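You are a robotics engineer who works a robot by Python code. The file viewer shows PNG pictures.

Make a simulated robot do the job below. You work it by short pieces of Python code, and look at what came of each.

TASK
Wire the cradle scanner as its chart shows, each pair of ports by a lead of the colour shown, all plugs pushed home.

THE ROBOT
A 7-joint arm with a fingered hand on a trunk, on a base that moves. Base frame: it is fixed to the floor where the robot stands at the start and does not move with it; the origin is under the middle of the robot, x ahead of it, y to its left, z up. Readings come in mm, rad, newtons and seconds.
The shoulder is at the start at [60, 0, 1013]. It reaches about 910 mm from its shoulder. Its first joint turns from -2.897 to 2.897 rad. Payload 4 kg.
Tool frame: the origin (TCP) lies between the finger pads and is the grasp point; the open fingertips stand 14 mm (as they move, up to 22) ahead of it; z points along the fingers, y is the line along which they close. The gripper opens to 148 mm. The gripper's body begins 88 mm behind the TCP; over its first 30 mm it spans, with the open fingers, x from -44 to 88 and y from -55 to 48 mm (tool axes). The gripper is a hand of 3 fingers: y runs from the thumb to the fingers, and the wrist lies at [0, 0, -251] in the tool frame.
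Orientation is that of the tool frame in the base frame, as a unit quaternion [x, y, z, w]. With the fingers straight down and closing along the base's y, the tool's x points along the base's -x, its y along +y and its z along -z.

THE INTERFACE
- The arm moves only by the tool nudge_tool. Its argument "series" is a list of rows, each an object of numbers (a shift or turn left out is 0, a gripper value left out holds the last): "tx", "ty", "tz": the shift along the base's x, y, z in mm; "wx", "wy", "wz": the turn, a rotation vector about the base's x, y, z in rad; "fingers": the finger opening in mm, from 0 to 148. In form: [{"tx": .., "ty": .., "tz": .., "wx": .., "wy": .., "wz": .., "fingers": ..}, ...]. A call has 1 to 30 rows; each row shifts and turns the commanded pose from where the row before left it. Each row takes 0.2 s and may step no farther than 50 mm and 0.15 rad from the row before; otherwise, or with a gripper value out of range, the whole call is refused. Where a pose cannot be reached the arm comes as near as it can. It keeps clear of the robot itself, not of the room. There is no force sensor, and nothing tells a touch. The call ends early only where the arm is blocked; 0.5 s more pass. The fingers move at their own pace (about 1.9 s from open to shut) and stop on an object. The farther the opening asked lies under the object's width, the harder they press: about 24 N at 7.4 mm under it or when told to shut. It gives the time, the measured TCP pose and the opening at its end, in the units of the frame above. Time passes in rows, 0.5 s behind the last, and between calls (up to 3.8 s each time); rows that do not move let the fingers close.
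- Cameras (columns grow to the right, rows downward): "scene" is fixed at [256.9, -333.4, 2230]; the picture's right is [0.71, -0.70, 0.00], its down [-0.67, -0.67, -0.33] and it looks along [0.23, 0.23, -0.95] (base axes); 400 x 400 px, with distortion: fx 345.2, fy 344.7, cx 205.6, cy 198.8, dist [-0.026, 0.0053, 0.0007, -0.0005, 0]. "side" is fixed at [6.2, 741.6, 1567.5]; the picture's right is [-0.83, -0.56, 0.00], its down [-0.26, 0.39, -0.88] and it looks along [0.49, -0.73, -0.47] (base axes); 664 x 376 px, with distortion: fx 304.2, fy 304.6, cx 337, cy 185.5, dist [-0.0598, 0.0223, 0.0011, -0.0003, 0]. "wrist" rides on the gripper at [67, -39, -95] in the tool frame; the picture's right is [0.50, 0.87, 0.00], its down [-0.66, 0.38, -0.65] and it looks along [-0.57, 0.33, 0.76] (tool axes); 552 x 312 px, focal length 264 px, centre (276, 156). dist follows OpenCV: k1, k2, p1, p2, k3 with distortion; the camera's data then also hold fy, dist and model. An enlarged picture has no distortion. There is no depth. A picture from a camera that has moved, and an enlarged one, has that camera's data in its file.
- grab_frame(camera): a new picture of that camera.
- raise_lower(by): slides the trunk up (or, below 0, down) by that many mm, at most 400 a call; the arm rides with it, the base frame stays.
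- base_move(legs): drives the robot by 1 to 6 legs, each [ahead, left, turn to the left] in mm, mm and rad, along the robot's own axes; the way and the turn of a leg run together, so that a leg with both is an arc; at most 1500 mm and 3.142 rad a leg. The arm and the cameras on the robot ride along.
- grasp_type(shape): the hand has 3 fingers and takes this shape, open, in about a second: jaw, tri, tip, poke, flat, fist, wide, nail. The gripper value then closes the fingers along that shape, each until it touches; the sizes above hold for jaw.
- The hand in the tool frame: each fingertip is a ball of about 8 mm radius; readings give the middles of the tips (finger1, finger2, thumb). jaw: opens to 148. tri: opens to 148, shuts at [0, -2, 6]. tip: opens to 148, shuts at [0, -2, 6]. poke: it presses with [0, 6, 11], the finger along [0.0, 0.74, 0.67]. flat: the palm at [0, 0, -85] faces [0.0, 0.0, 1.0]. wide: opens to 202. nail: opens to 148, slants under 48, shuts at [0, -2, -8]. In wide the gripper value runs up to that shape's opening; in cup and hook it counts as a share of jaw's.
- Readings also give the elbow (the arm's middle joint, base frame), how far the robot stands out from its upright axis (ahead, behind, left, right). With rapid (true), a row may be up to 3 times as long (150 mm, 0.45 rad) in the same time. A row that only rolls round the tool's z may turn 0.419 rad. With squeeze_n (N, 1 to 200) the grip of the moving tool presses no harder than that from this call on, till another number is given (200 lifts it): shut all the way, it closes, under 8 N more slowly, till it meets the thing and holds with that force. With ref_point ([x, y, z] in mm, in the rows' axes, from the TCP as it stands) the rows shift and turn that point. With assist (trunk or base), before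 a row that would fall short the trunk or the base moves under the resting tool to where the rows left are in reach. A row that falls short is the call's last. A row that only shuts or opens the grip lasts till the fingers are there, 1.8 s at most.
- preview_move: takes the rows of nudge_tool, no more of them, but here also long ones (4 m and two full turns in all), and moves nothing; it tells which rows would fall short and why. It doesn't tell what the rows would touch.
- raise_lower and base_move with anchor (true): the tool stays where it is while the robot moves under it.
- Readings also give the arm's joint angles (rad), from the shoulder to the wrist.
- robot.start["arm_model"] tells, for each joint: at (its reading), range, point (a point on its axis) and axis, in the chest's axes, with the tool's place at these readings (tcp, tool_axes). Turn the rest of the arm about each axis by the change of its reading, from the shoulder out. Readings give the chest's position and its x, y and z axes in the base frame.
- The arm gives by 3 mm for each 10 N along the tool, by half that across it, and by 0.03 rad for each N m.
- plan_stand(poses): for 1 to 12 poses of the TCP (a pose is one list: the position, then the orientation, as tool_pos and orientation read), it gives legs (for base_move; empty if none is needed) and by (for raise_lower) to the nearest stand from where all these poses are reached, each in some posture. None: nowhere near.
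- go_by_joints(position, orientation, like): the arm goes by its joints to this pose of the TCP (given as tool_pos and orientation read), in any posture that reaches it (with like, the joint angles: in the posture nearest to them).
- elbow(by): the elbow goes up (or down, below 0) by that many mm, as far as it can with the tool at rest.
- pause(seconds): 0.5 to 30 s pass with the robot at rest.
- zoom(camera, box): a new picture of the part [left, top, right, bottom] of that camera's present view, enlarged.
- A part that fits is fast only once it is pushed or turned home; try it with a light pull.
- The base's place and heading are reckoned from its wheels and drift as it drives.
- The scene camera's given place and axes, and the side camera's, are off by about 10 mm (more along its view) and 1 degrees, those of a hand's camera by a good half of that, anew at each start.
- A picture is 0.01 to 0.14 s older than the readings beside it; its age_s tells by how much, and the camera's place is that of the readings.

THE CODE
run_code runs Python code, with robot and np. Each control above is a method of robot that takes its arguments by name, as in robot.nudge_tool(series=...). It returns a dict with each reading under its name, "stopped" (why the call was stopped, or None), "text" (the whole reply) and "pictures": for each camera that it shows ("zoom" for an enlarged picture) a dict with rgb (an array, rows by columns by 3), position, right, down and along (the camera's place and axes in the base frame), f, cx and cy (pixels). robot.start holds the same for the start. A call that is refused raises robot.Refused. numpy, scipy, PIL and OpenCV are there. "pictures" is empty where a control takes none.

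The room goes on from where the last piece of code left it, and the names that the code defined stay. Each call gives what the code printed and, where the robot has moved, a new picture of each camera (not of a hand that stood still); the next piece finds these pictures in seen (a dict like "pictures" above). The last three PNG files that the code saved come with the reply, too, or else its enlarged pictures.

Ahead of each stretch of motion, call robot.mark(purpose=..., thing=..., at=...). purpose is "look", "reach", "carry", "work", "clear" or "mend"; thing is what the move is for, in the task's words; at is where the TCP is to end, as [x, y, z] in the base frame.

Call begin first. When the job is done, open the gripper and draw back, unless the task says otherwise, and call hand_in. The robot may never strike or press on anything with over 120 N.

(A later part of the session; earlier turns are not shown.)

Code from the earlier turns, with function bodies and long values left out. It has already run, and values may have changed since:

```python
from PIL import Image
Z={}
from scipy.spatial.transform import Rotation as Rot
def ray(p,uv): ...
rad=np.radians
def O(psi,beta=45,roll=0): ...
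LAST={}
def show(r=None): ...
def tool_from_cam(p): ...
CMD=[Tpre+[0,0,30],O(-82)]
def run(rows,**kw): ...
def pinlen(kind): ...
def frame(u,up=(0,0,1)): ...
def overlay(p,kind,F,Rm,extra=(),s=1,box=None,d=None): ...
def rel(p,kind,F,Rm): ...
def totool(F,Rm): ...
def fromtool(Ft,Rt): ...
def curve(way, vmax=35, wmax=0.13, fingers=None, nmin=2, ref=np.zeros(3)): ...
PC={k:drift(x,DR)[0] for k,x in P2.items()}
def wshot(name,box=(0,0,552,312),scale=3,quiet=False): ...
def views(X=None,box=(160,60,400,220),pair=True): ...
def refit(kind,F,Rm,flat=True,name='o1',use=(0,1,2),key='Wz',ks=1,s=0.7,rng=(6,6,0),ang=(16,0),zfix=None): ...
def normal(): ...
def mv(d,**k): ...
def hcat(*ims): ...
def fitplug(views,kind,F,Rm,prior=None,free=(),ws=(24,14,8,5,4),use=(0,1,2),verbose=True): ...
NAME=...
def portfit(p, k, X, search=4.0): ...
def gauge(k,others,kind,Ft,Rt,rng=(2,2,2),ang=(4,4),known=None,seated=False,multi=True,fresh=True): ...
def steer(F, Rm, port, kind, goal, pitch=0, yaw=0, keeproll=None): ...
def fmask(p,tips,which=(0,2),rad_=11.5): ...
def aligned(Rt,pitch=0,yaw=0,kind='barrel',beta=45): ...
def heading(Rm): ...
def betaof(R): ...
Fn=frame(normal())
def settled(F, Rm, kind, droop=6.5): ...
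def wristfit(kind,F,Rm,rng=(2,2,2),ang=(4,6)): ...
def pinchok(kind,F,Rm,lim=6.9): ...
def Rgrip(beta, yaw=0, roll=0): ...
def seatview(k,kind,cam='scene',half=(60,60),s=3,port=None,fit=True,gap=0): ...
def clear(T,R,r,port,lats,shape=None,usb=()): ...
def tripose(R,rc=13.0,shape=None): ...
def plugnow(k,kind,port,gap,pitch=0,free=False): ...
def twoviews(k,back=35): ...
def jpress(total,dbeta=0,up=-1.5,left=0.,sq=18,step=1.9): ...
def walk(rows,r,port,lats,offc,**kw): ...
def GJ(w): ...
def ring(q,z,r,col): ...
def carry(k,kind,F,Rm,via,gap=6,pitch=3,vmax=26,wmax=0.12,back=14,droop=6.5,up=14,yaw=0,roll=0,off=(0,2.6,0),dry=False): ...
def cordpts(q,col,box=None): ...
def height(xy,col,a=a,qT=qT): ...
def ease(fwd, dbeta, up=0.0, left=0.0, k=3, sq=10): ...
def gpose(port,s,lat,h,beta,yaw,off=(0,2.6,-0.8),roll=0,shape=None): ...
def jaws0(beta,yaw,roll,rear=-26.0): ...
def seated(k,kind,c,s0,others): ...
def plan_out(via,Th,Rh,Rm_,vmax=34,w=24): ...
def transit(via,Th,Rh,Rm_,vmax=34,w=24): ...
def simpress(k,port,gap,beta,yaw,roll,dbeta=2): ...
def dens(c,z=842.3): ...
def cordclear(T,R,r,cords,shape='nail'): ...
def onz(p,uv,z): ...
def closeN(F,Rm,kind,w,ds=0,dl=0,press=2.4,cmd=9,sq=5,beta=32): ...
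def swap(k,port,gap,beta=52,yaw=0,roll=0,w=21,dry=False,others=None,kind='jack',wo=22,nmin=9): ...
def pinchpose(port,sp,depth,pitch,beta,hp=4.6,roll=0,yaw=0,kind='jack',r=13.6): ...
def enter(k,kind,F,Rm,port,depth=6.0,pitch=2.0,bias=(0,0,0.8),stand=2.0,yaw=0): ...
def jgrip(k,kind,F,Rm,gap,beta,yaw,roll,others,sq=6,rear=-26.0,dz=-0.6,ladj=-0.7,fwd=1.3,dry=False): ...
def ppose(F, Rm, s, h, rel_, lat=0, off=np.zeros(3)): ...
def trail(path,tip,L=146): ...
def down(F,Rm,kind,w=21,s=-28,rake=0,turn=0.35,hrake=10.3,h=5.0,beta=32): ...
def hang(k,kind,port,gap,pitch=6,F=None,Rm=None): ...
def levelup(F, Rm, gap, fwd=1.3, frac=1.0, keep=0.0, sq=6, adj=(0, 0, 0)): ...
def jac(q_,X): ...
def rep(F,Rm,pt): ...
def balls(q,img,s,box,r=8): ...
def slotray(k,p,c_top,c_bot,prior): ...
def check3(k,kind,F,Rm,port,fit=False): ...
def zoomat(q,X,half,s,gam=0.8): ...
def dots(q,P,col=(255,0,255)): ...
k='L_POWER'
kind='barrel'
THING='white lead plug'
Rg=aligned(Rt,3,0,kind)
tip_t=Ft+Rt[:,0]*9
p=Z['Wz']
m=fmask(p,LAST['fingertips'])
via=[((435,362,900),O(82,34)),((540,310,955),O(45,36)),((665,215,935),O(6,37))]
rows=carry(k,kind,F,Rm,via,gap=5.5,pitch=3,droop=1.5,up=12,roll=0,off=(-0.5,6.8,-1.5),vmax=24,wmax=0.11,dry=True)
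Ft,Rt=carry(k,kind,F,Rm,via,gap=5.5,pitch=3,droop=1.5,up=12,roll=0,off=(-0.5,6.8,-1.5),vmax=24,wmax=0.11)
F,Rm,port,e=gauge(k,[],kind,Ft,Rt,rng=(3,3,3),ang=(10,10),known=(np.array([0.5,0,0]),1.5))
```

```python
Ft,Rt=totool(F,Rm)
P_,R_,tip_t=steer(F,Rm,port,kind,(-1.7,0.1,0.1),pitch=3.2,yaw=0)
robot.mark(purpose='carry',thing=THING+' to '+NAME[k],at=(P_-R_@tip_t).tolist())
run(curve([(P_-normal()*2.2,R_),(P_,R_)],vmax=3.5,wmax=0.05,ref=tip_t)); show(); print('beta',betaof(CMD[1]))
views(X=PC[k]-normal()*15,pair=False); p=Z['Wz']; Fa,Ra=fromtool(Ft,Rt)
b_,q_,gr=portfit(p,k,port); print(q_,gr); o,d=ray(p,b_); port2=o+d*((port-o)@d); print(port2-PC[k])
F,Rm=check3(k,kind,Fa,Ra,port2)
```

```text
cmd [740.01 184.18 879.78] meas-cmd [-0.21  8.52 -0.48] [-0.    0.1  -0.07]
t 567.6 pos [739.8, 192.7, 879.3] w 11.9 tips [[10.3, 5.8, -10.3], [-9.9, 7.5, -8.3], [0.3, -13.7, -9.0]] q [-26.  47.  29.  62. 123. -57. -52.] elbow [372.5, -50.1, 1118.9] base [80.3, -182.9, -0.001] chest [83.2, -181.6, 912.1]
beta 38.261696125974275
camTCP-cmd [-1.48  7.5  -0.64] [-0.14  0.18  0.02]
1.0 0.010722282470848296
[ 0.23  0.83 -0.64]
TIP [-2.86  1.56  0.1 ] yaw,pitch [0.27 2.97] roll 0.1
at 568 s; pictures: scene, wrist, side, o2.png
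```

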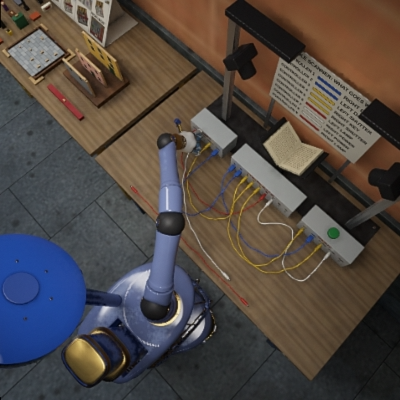

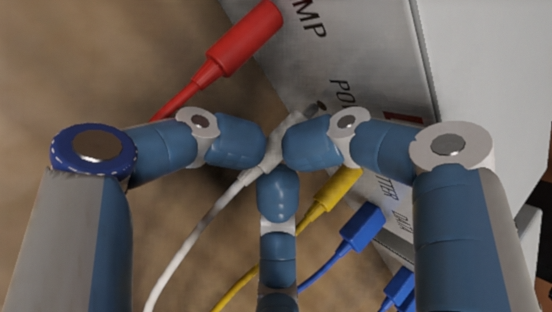

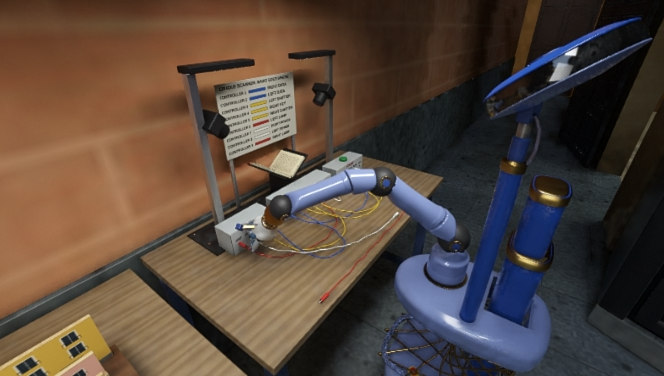

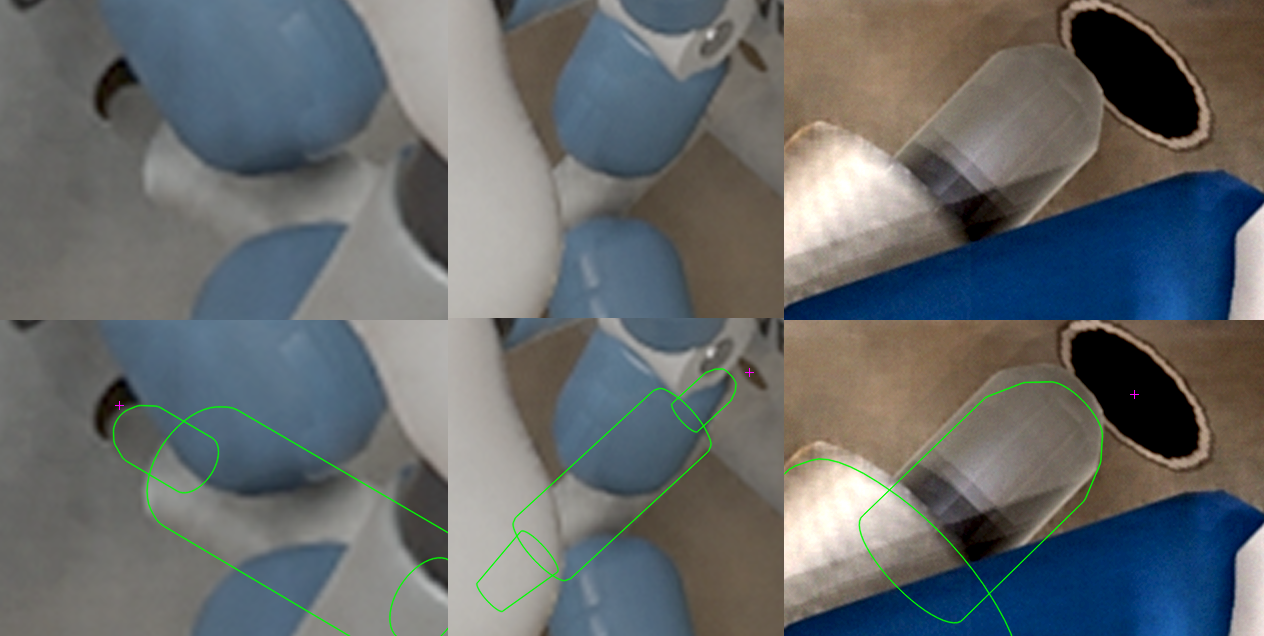

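```python
m=fmask(p,LAST['fingertips']); Fb,Rb=fitplug([(p,m,1)],kind,Fa+Fn@np.array([0,0.5,0]),Ra,prior=lambda F_,R_: np.r_[np.degrees(Rot.from_matrix(Ra.T@R_).as_rotvec())*[0,0.7,0.5],((F_-Fa)@Fn)[[0,2]]*2],ws=(10,7,5,4))
F,Rm=check3(k,kind,Fb,Rb,port2); Ft,Rt=totool(F,Rm); e=(F+Rm[:,0]*9-port2)@Fn
run([mv((0.4,-e[1]*0.35,0)),mv((0.8,-e[1]*0.35,-e[2]*0.5))]); show()
def look2(k,kind,Ft,Rt,port):
    views(X=PC[k]-normal()*15,pair=False); p=Z['Wz']; Fa,Ra=fromtool(Ft,Rt)
    b_,q_,gr=portfit(p,k,port); o,d=ray(p,b_); port2=o+d*((port-o)@d); print('port q',round(q_,2),round(gr,2),port2-PC[k])
    m=fmask(p,LAST['fingertips']); Fb,Rb=fitplug([(p,m,1)],kind,Fa,Ra,prior=lambda F_,R_: np.r_[np.degrees(Rot.from_matrix(Ra.T@R_).as_rotvec())*[0,0.7,0.5],((F_-Fa)@Fn)[[0,2]]*2],ws=(10,7,5,4))
    F,Rm=check3(k,kind,Fb,Rb,port2); return F,Rm,port2,(F+Rm[:,0]*pinlen(kind)-port2)@Fn
F,Rm,port2,e=look2(k,kind,Ft,Rt,port2)
```

```text
fit n 125 med 0.06 in 0.9 {}
TIP [-2.25  2.02 -0.1 ] yaw,pitch [1.86 2.95] roll 0.0
cmd [741.19 182.75 879.83] meas-cmd [-2.09  8.45 -0.73] [-0.07  0.12  0.14]
t 568.3 pos [739.1, 191.2, 879.1] w 11.9 tips [[10.3, 5.8, -10.3], [-11.5, 8.7, -7.4], [-0.2, -12.8, -8.9]] q [-26.  47.  29.  62. 123. -57. -52.] elbow [375.1, -50.9, 1118.7] base [80.3, -182.9, -0.001] chest [83.2, -181.7, 912.1]
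camTCP-cmd [-0.43  7.03 -1.55] [-0.07  0.13 -0.02]
port q 0.78 0.05 [ 0.58  0.47 -0.18]
fit n 122 med 0.11 in 0.86 {}
TIP [-0.23  0.46 -1.44] yaw,pitch [2.01 3.03] roll 0.1
at 568 s; pictures: scene, wrist, side, o2.png
```

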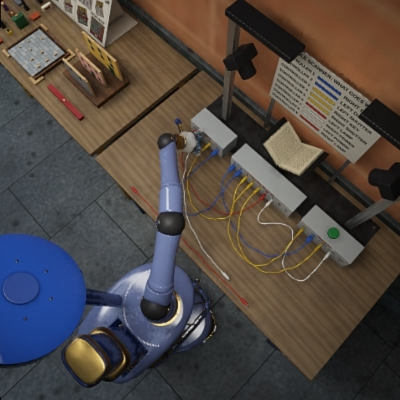

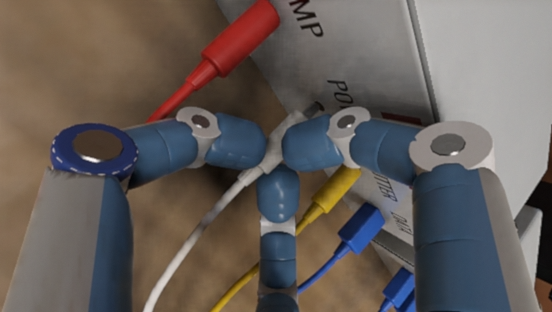

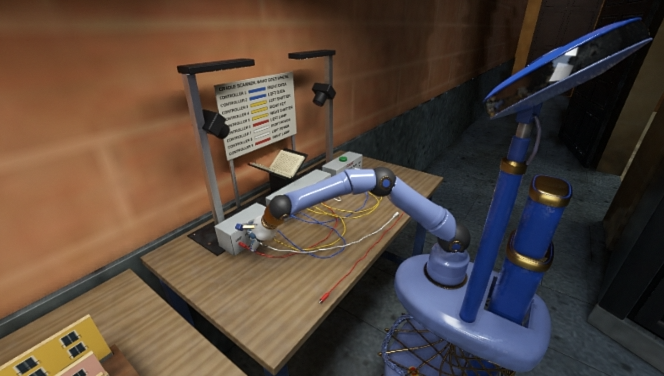

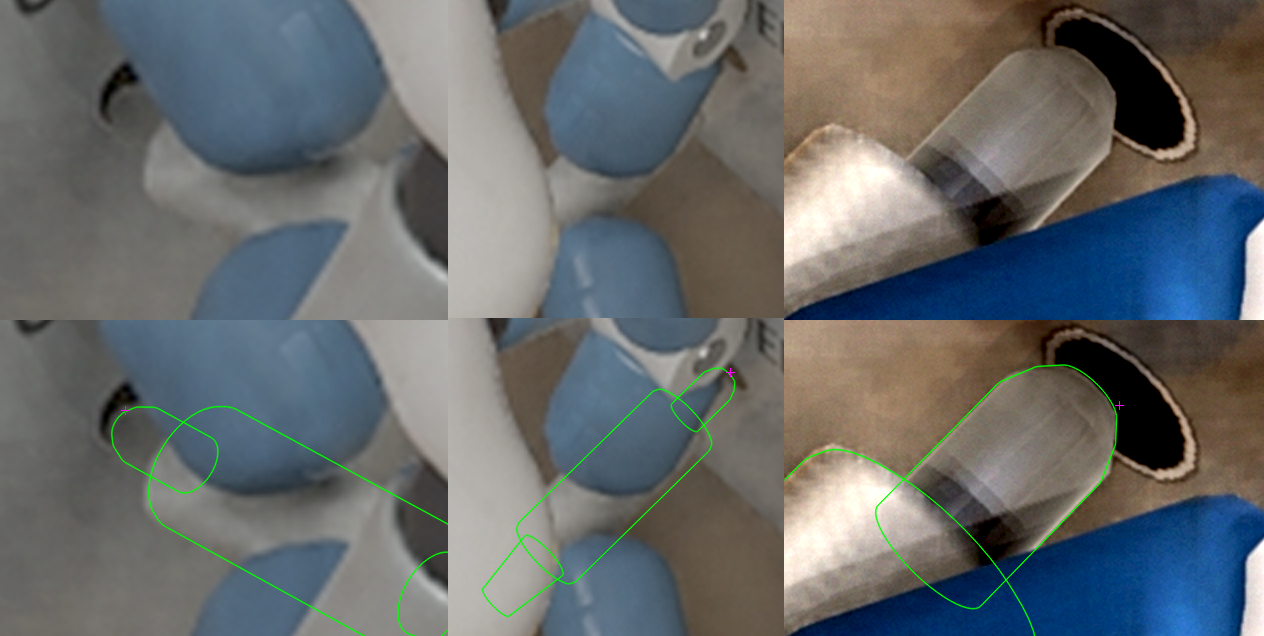

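```python
Ft,Rt=totool(F,Rm)
robot.mark(purpose='work',thing=THING+' into '+NAME[k],at=(CMD[0]+normal()*5).tolist())
run([mv((0.3,-0.6,0.6)),mv((1.2,-0.2,0.1)),mv((1.7,0,0)),mv((1.7,0,0))]); show()
wshot('Wz',(160,60,400,220),6); Fa,Ra=fromtool(Ft,Rt)
F,Rm,pt,gap=wristfit(kind,Fa,Ra,rng=(3,2,2),ang=(4,6)); twoviews(k,back=25)
```

```text
cmd [746.08 181.87 880.53] meas-cmd [-1.78  7.63 -2.33] [-0.07  0.12  0.14]
t 569.6 pos [744.3, 189.5, 878.2] w 11.9 tips [[10.6, 5.8, -10.3], [-12.3, 6.8, -8.3], [-0.5, -13.1, -8.3]] q [-26.  47.  29.  61. 123. -57. -53.] elbow [377.3, -52.6, 1117.6] base [80.2, -182.9, -0.001] chest [82.9, -181.7, 912.2]
camTCP-cmd [-1.59  8.19 -0.4 ] [-0.04  0.16  0.04]
fit n 91 med 0.39 in 0.89 {}
rim: score 0.51 gap 7.2 offset 0.0 0.4
yaw,pitch [1.41 3.31]
[[-13.88  -0.54  16.88]
 [-28.94 -12.46   4.22]
 [-28.1   10.66   4.36]]
at 570 s; pictures: scene, wrist, side, o1.png, o2.png
```

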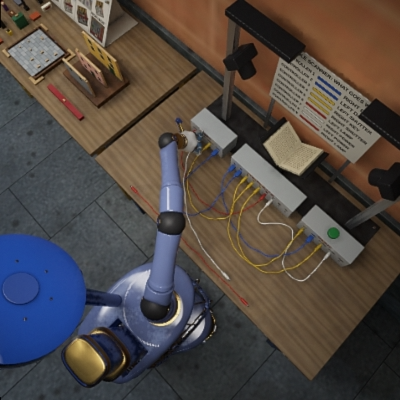

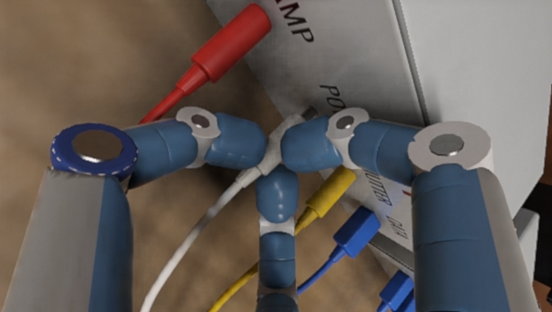

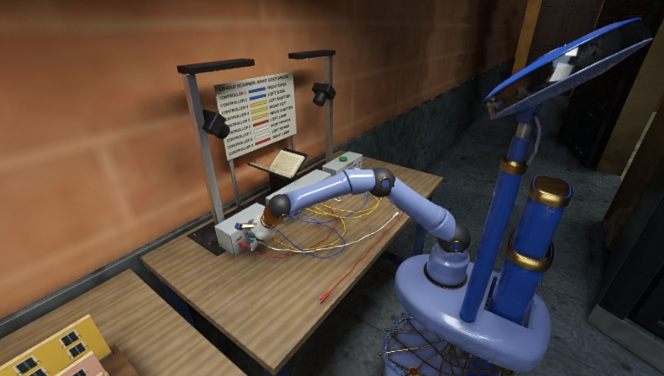

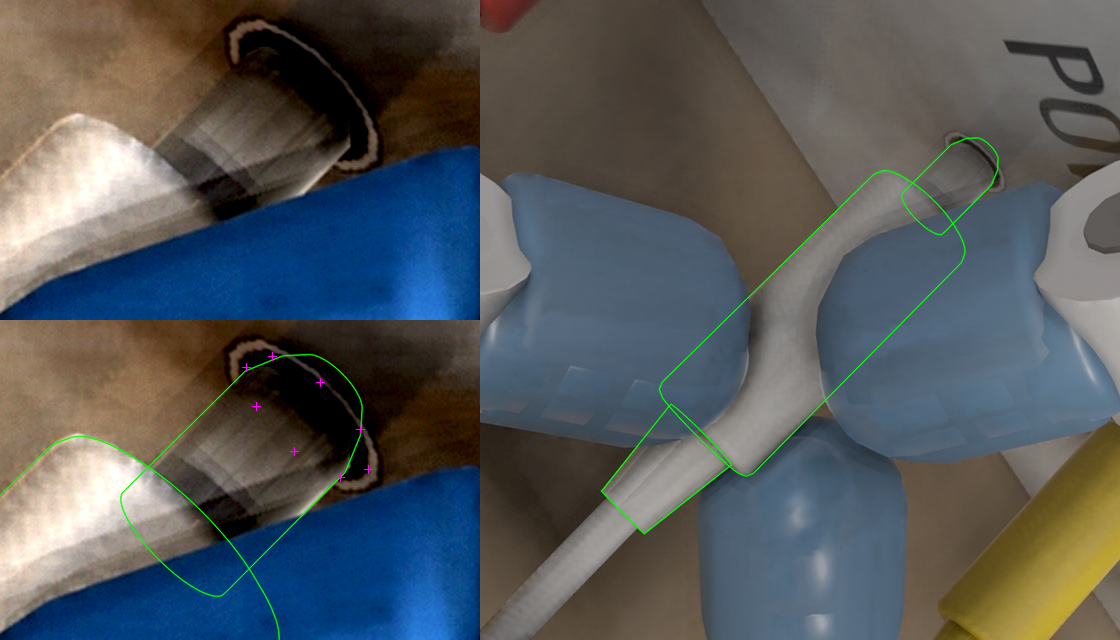

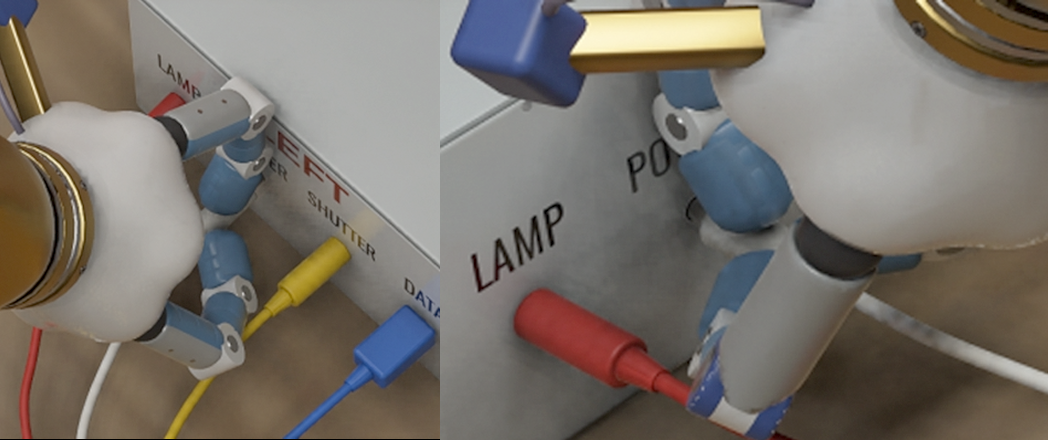

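```python
Ft,Rt=totool(F,Rm)
ease(3.4,4.0,up=-1.0,left=0.3,k=3,sq=8)
wshot('Wz',(160,60,400,220),6); Fa,Ra=fromtool(Ft,Rt)
F,Rm,pt,gap=wristfit(kind,Fa,Ra,rng=(3,2,2),ang=(4,6)); twoviews(k,back=25); print('beta',betaof(CMD[1]))
```

```text
cmd [749.29 182.12 880.27] meas-cmd [-2.79  7.28 -1.57] [ 0.08 -0.03  0.09]
t 570.7 pos [746.5, 189.4, 878.7] w 9.5 tips [[7.2, 3.8, -11.2], [-11.6, 6.9, -7.5], [-0.1, -13.0, -8.1]] q [-27.  45.  27.  65. 118. -53. -47.] elbow [368.9, -51.4, 1122.5] base [80.2, -182.9, -0.001] chest [82.7, -181.7, 912.2]
camTCP-cmd [-2.1   6.6   0.04] [ 0.13 -0.02  0.05]
fit n 86 med 0.37 in 0.84 {}
rim: score 0.50 gap 5.1 offset 0.0 0.4
yaw,pitch [1.51 4.76]
[[-17.22  -0.45  15.92]
 [-26.99 -12.24   4.  ]
 [-26.69  10.75   4.52]]
beta 42.26150517032205
at 571 s; pictures: scene, wrist, side, o1.png, o2.png
```

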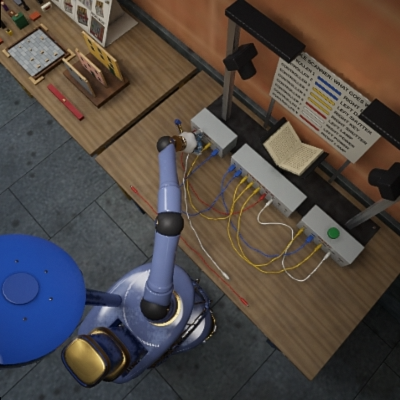

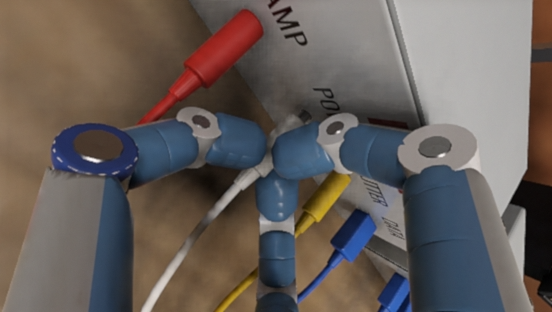

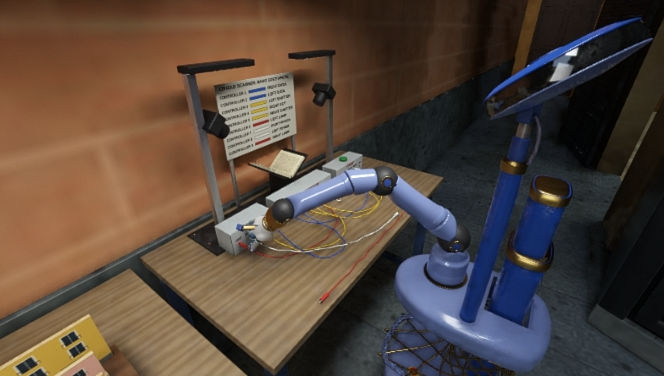

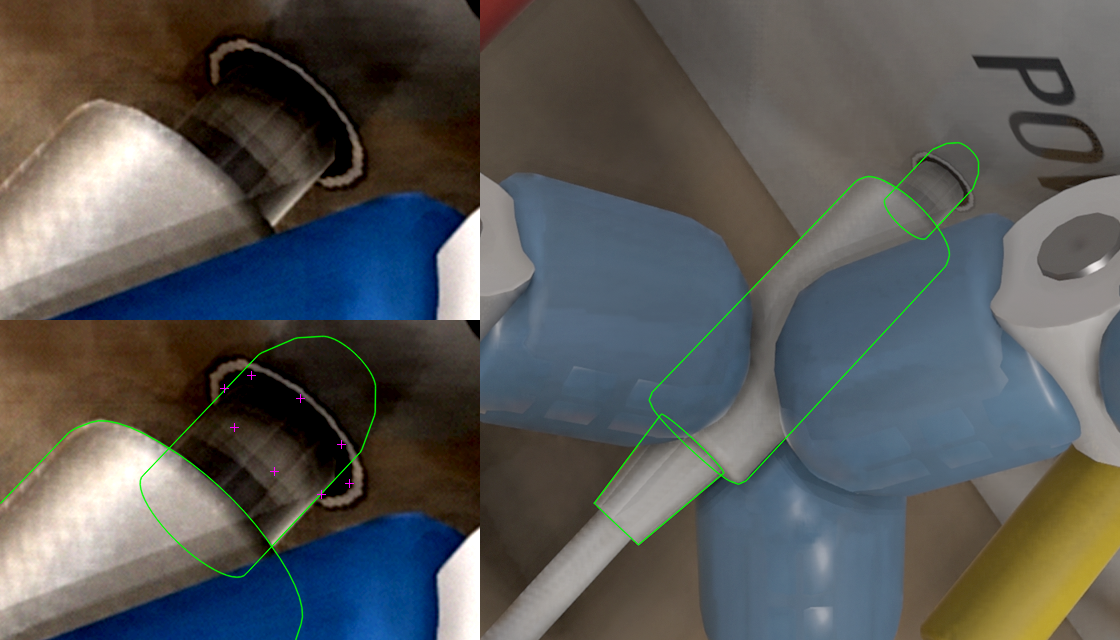

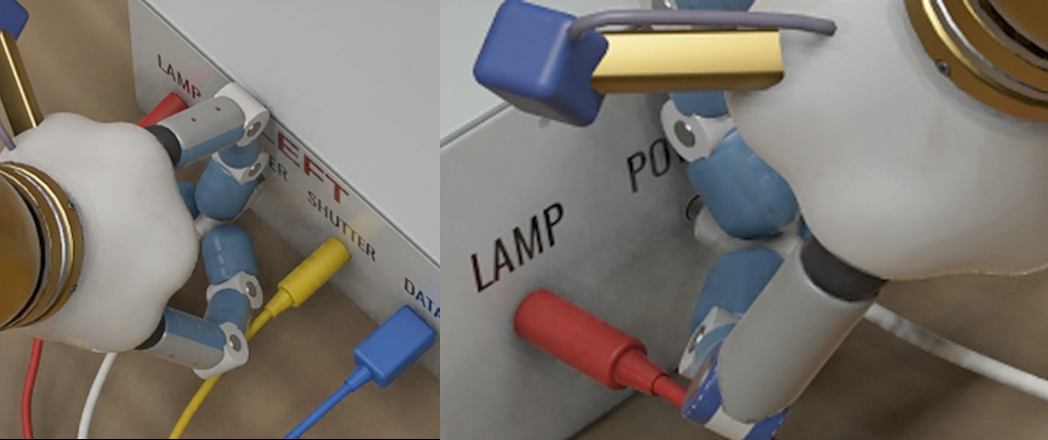

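```python
port=PC[k]+np.array([0.3,0.5,-0.3]); T,R=tool_from_cam(Z['Wz']); offc=np.array([-0.8,6.8,-0.6])
print(clear(T,R,13,pt,[45.5,-45.5],'nail'),clear(T,R,16.5,pt,[45.5,-45.5],'nail'))
pc=port-(offc-np.array([0,2.6,-0.8]))
r1,r2=swap(k,pc,gap,beta=51,w=20,dry=True,kind=kind,wo=17,nmin=10)
walk(r1,16.5,port,[45.5,-45.5],offc,shape='nail')
s0=jaws0(51,0,0); Tg,Rg=gpose(port,s0-gap,0,-4,51,0,off=(0,0,0),shape='jaw')
for dx,r_ in((0,17.7),(0,14),(5,14)): print(dx,r_,clear(Tg+normal()*dx+[0,0,4*(dx>0)],Rg,r_,port,[45.5,-45.5],'jaw'))
```

```text
{45.5: (4.9, -0.8), -45.5: (2.8, -2.7), 'table': 31.1, 'panel': -2.8} {45.5: (3.1, -2.9), -45.5: (1.3, -4.9), 'table': 29.9, 'panel': -5.4}
6 11 [[-29.0, 33.0, 26.0, 79.0, 116.0, -53.0, -39.0], [-30.0, 37.0, 22.0, 79.0, 108.0, -48.0, -32.0]] max step 2.8
{45.5: (7.1, 1.7), -45.5: (4.6, -1.5), 'table': 34.7, 'panel': -1.3}
{45.5: (19.5, 10.0), -45.5: (17.5, 7.6), 'table': 45.4, 'panel': 10.9}
{45.5: (33.0, 20.4), -45.5: (31.4, 19.1), 'table': 56.1, 'panel': 26.1}
{45.5: (46.8, 32.2), -45.5: (45.8, 31.5), 'table': 67.0, 'panel': 41.7}
{45.5: (61.0, 44.8), -45.5: (60.7, 44.6), 'table': 78.2, 'panel': 56.9}
{45.5: (68.2, 51.3), -45.5: (68.2, 51.3), 'table': 83.9, 'panel': 64.3}
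0 17.7 {45.5: (8.7, -1.1), -45.5: (8.7, -1.1), 'table': 22.6, 'panel': 7.1}
0 14 {45.5: (10.6, 0.0), -45.5: (10.6, 0.0), 'table': 24.0, 'panel': 9.5}
5 14 {45.5: (8.6, 2.9), -45.5: (8.6, 2.9), 'table': 28.0, 'panel': 4.5}
at 571 s; pictures: scene, wrist, side
```

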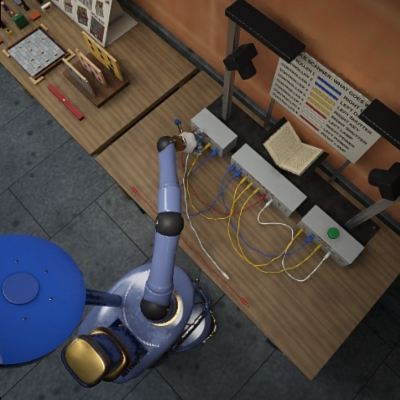

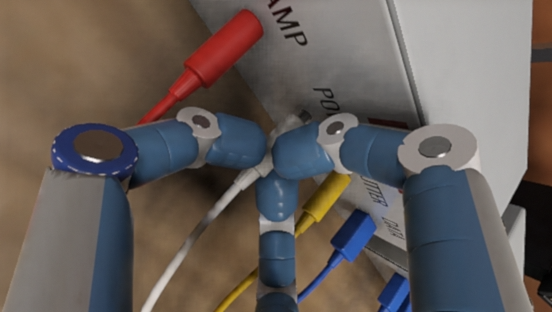

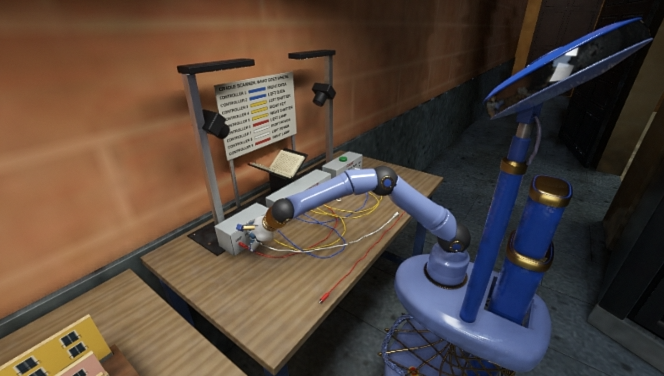

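```python
run([mv((-0.3,0,-0.9))])
F,Rm,pt=swap(k,pc,gap,beta=51,w=20,others=[],kind=kind,wo=17.5,nmin=10)
pt=PC[k]+np.array([0.3,0.5,-0.3])
F,Rm=plugnow(k,kind,pt,gap,pitch=7)
F2,R2,pt,gap=hang(k,kind,pt,gap,F=F,Rm=Rm)
```

```text
cmd [748.99 182.12 879.37] meas-cmd [-2.19  7.18 -0.67] [ 0.08 -0.03  0.09]
6 11 [[-29.0, 33.0, 26.0, 79.0, 116.0, -53.0, -39.0], [-30.0, 37.0, 22.0, 79.0, 108.0, -48.0, -32.0]] max step 2.8
cmd [693.32 185.31 936.94] meas-cmd [-0.82  8.69 -1.24] [ 0.24 -0.13  0.22]
cmd [723.3  184.83 903.13] meas-cmd [-2.8   7.87 -2.83] [-0.04  0.01  0.02]
t 577.4 pos [720.5, 192.7, 900.3] w 22.4 tips [[13.2, 6.5, 4.6], [-13.0, 6.7, 5.3], [-0.5, -18.7, 5.0]] q [-32.  38.  20.  78. 109. -48. -32.] elbow [332.5, -49.7, 1157.4] base [80.3, -182.9, -0.001] chest [81.4, -181.9, 910.3]
camTCP-cmd [-1.05  8.19 -1.62] [-0.12  0.02 -0.09]
shift [-1.8 -0.7 -0.3]
fit n 84 med 0.02 in 0.94 {}
face [-2.76  0.59 -1.07] yaw,pitch [1.31 6.01]
[[-25.34   3.66  34.01]
 [-41.15  -9.31  17.62]
 [-42.01  18.96  16.37]]
fit n 84 med 0.01 in 0.94 {}
face [-4.76 -0.66 -1.11] yaw,pitch [1.59 6.44]
[[-25.14   3.82  34.25]
 [-41.14  -9.08  17.98]
 [-41.86  19.19  16.73]]
camTCP-cmd [-1.05  8.19 -1.62] [-0.12  0.02 -0.09]
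rim: score 0.52 gap 5.0 offset 0.0 0.4
ring 4.999999999999998 [ 0.49 -0.03 -0.45]
fit n 153 med 0.05 in 0.97 {}
face [-4.9  -0.22 -1.1 ] yaw,pitch [1.44 6.16] grip pt [-28.75  -0.83  -3.68]
[[-25.37   3.83  34.27]
 [-41.25  -9.11  17.92]
 [-42.05  19.16  16.67]]
at 577 s; pictures: scene, wrist, side, o1.png, o2.png
```

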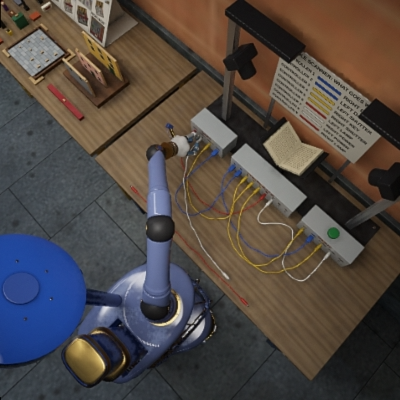

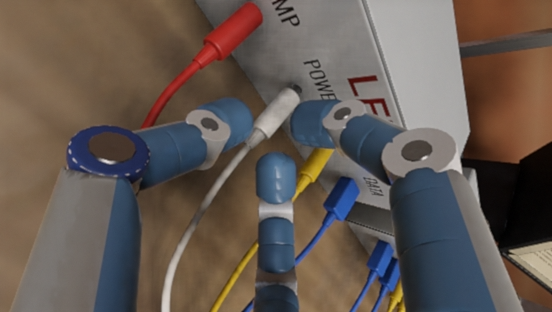

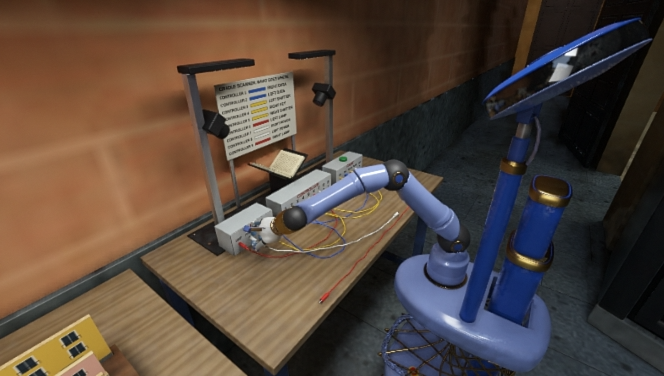

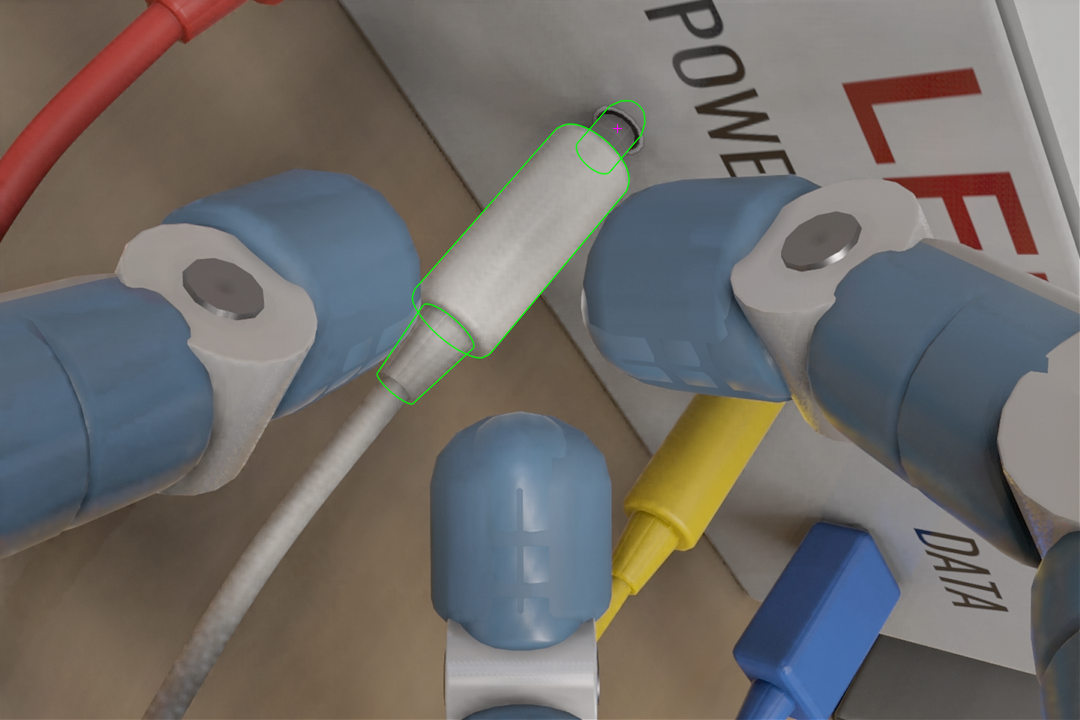

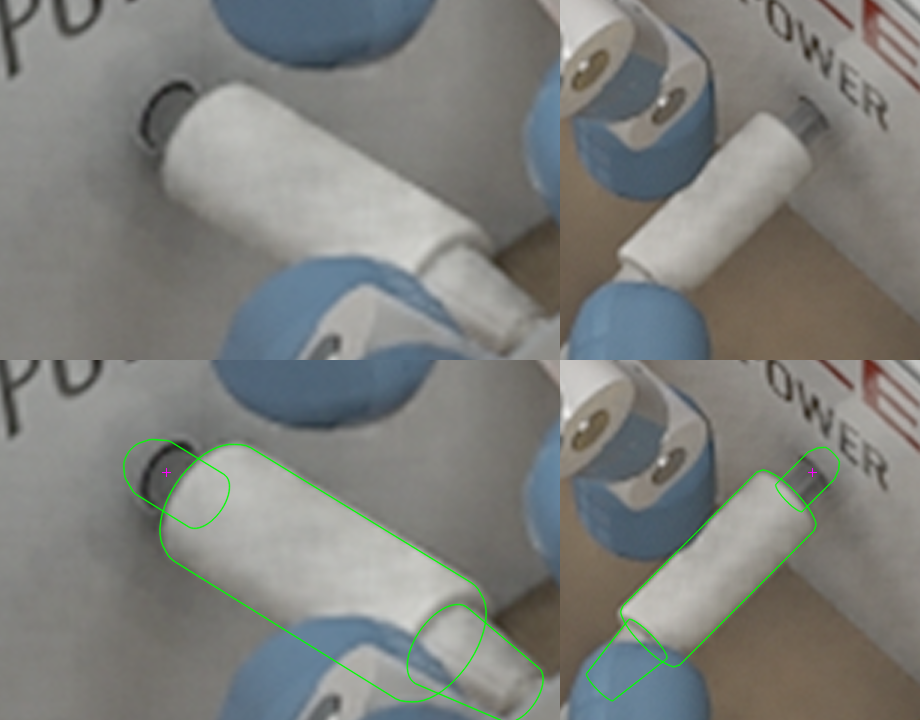

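```python
off=np.array([-1.3,7.0,-1.0]); s0=jaws0(45.5,0,0,-26.6); print(s0)
Ta,Ra=ppose(F2,R2,s0-5,8,45.5,off=off); Tb,Rb=ppose(F2,R2,s0,0.3,45.5,off=off)
robot.mark(purpose='reach',thing=THING+' in '+NAME[k],at=Tb.tolist())
run(curve([(Ta,Ra),(Tb,Rb)],vmax=7,wmax=0.1)); show(); wshot('Wz',(160,60,400,220),6)
F,Rm=plugnow(k,kind,pt,gap,pitch=6.3); twoviews(k,back=28)
T,R=tool_from_cam(Z['Wz']); c=tripose(Rgrip(45.5,0,0),shape='jaw')[0]; print('tripod centre in plug axes',(T+R@c-F)@frame(Rm[:,0]))
```

```text
-23.939143489294384
cmd [738.98 182.97 883.9 ] meas-cmd [ 0.22  7.83 -2.3 ] [-0.08  0.04  0.1 ]
t 578.9 pos [739.2, 190.8, 881.6] w 19.8 tips [[15.0, 9.2, 6.2], [-14.9, 9.4, 6.1], [-1.1, -16.6, 6.5]] q [-31.  41.  19.  77. 106. -45. -31.] elbow [345.1, -48.9, 1146.6] base [80.3, -182.9, -0.001] chest [81.5, -181.8, 910.3]
camTCP-cmd [-0.28  8.28 -0.93] [-0.14  0.07  0.06]
fit n 139 med 0.09 in 0.96 {}
face [-5.74  0.17  0.02] yaw,pitch [1.16 5.52]
[[ -7.39   0.39  13.89]
 [-25.26 -14.88  -4.59]
 [-25.88  14.53  -5.68]]
tripod centre in plug axes [-22.2    0.73  -1.19]
at 579 s; pictures: scene, wrist, side, o1.png, o2.png
```

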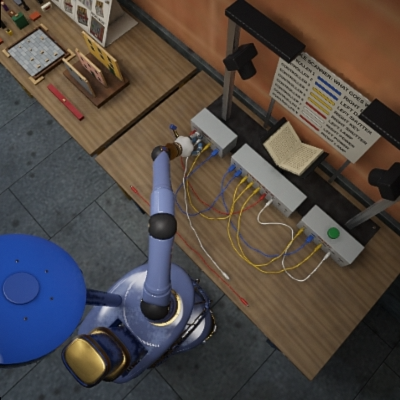

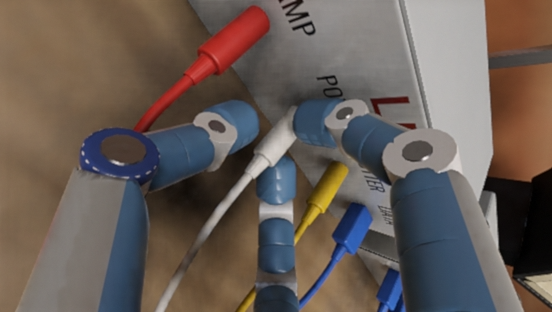

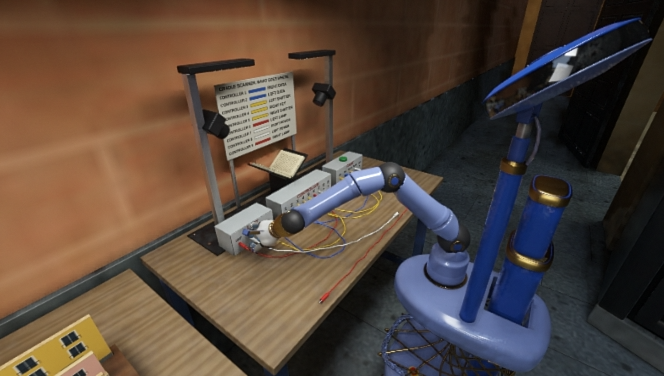

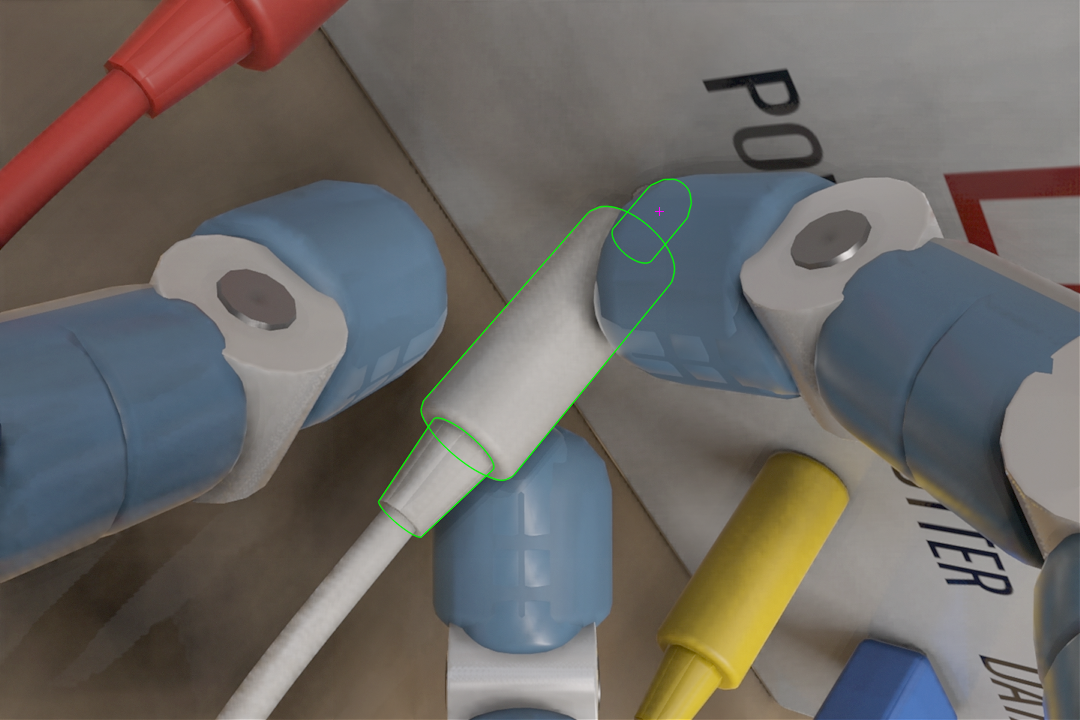

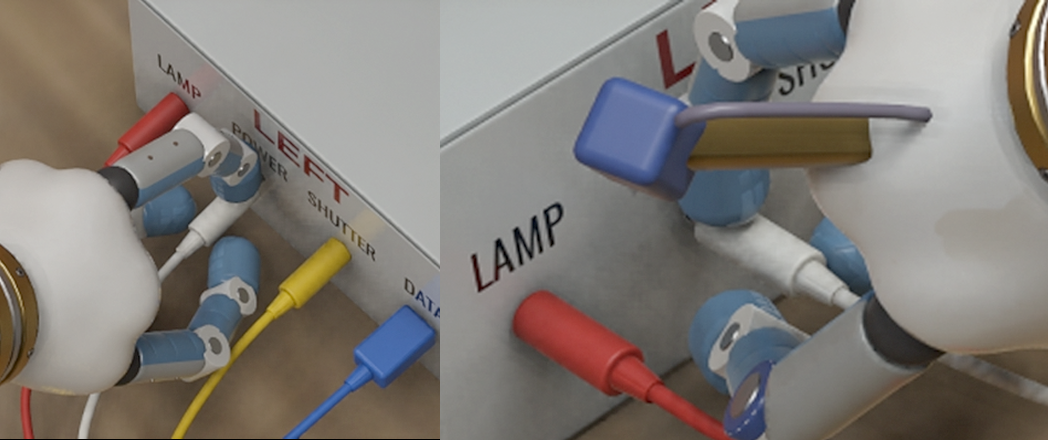

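```python
robot.mark(purpose='work',thing=THING+': press it home in '+NAME[k],at=(CMD[0]+normal()*9).tolist())
run([mv((-1.4,-0.3,0.7))])
levelup(F,Rm,gap,fwd=1.3,frac=0.8,keep=0.3)
p=wshot('Wz',(160,60,400,220),6); T,R=tool_from_cam(p)
F,Rm,pt_,gap_=wristfit(kind,pt-normal()*4.8,Fn.copy(),rng=(2,2,2),ang=(5,6)); twoviews(k,back=28)
```

```text
cmd [737.58 182.7  884.6 ] meas-cmd [ 0.02  9.8  -2.5 ] [-0.08  0.04  0.1 ]
cmd [738.94 183.15 886.89] meas-cmd [-1.34  7.65 -1.09] [-0.26 -0.16 -0.06]
t 581.0 pos [737.6, 190.8, 885.8] w 14.2 tips [[11.9, 6.7, 5.6], [-12.4, 7.0, 6.0], [-0.2, -13.0, 5.1]] q [-30.  41.  22.  74. 111. -47. -37.] elbow [350.2, -48.5, 1142.5] base [80.3, -182.9, -0.001] chest [81.3, -182.0, 910.3]
camTCP-cmd [-1.11  9.52 -0.22] [-0.12 -0.13  0.01]
fit n 91 med 0.41 in 0.97 {}
rim: score 0.22 gap 5.2 offset 0.2 0.0
yaw,pitch [-0.63  1.1 ]
[[-12.13  -0.07  13.3 ]
 [-25.61 -12.83  -2.4 ]
 [-26.48  10.58  -1.38]]
at 581 s; pictures: scene, wrist, side, o1.png, o2.png
```

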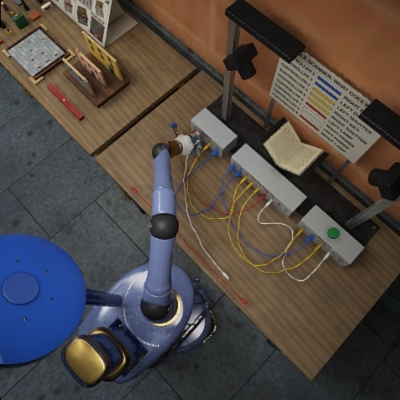

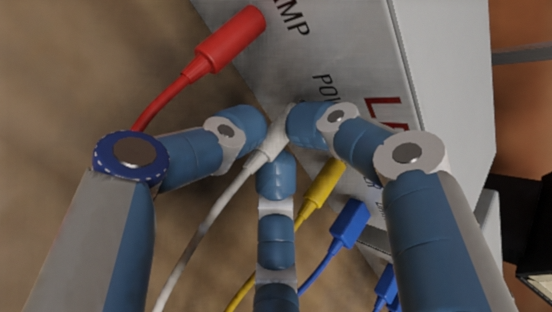

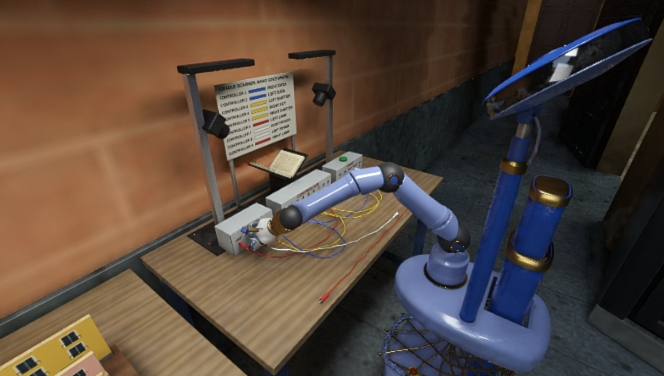

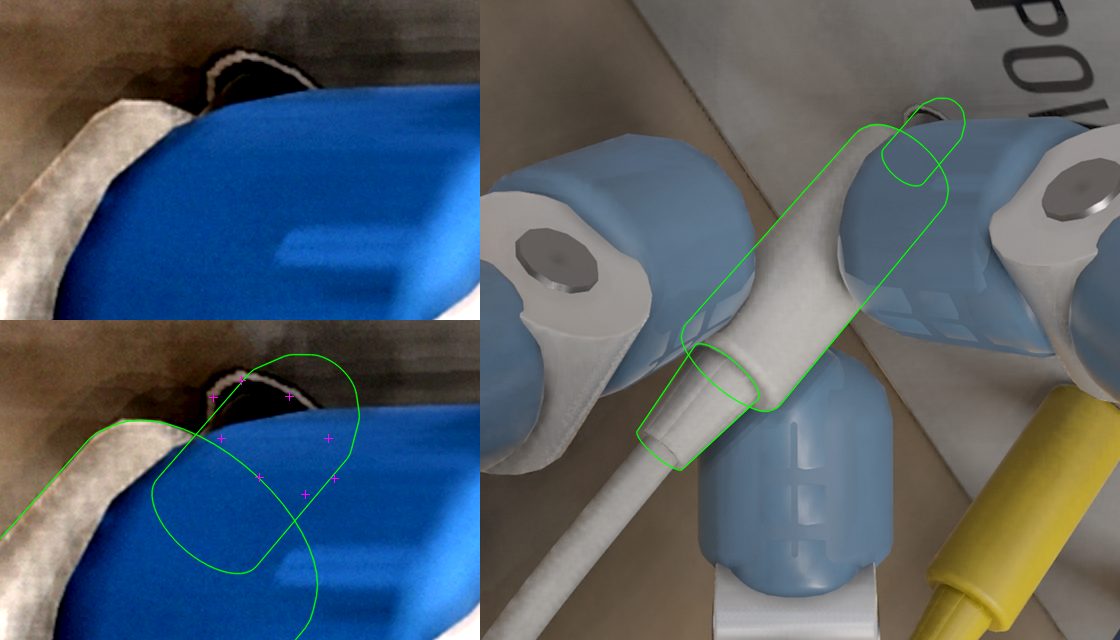

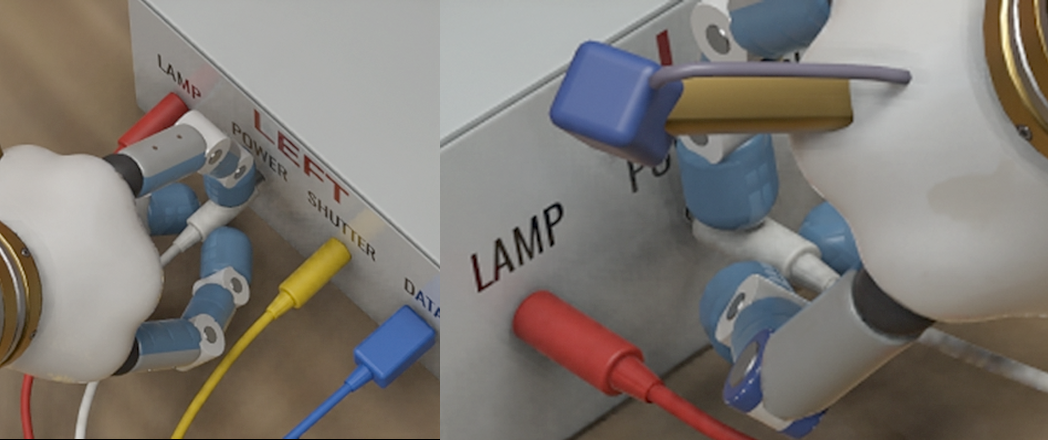

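```python
c=tripose(Rgrip(betaof(CMD[1]),0,0))[0]
jpress(gap_+6,dbeta=3,up=-1.8,left=-0.3,sq=17,step=2.3)
p=wshot('Wz',(160,60,400,220),6)
F,Rm=plugnow(k,kind,pt,0.3,pitch=0)
ims=[]
for cam,hf,s_ in(('side',(60,45),3.5),('scene',(53,53),3)):
    try: ims.append(seatview(k,kind,cam,half=hf,s=s_))
    except Exception as e_: ims.append(seatview(k,kind,cam,half=hf,s=s_,fit=False))
Image.fromarray(hcat(*ims)).save('o3.png')
```

```text
cmd [749.67 182.68 885.1 ] meas-cmd [-5.37  9.82  2.4 ] [-0.05 -0.17 -0.12]
t 582.5 pos [744.3, 192.5, 887.5] w 12.9 tips [[8.8, 4.7, 3.8], [-12.1, 5.6, 5.7], [0.5, -12.0, 4.6]] q [-31.  41.  20.  75. 107. -46. -33.] elbow [348.3, -45.4, 1140.8] base [80.2, -182.9, -0.001] chest [79.9, -182.0, 910.8]
camTCP-cmd [-7.02  9.28  3.26] [ 0.   -0.11 -0.14]
fit n 79 med 0.49 in 0.92 {}
face [-1.56  0.18  0.25] yaw,pitch [-1.83 -0.17]
[[-15.66   0.93  13.76]
 [-24.57 -10.69  -1.3 ]
 [-25.07  10.85   1.04]]
fit n 23 med 0.4 in 0.96 {}
L_POWER side face [-0.98  0.02 -0.02] yaw,pitch [-2.18 -0.66]
fit n 52 med 0.37 in 1.0 {}
L_POWER scene face [-0.78 -0.12 -0.06] yaw,pitch [-3.03 -0.52]
at 583 s; pictures: scene, wrist, side, o1.png, o3.png
```

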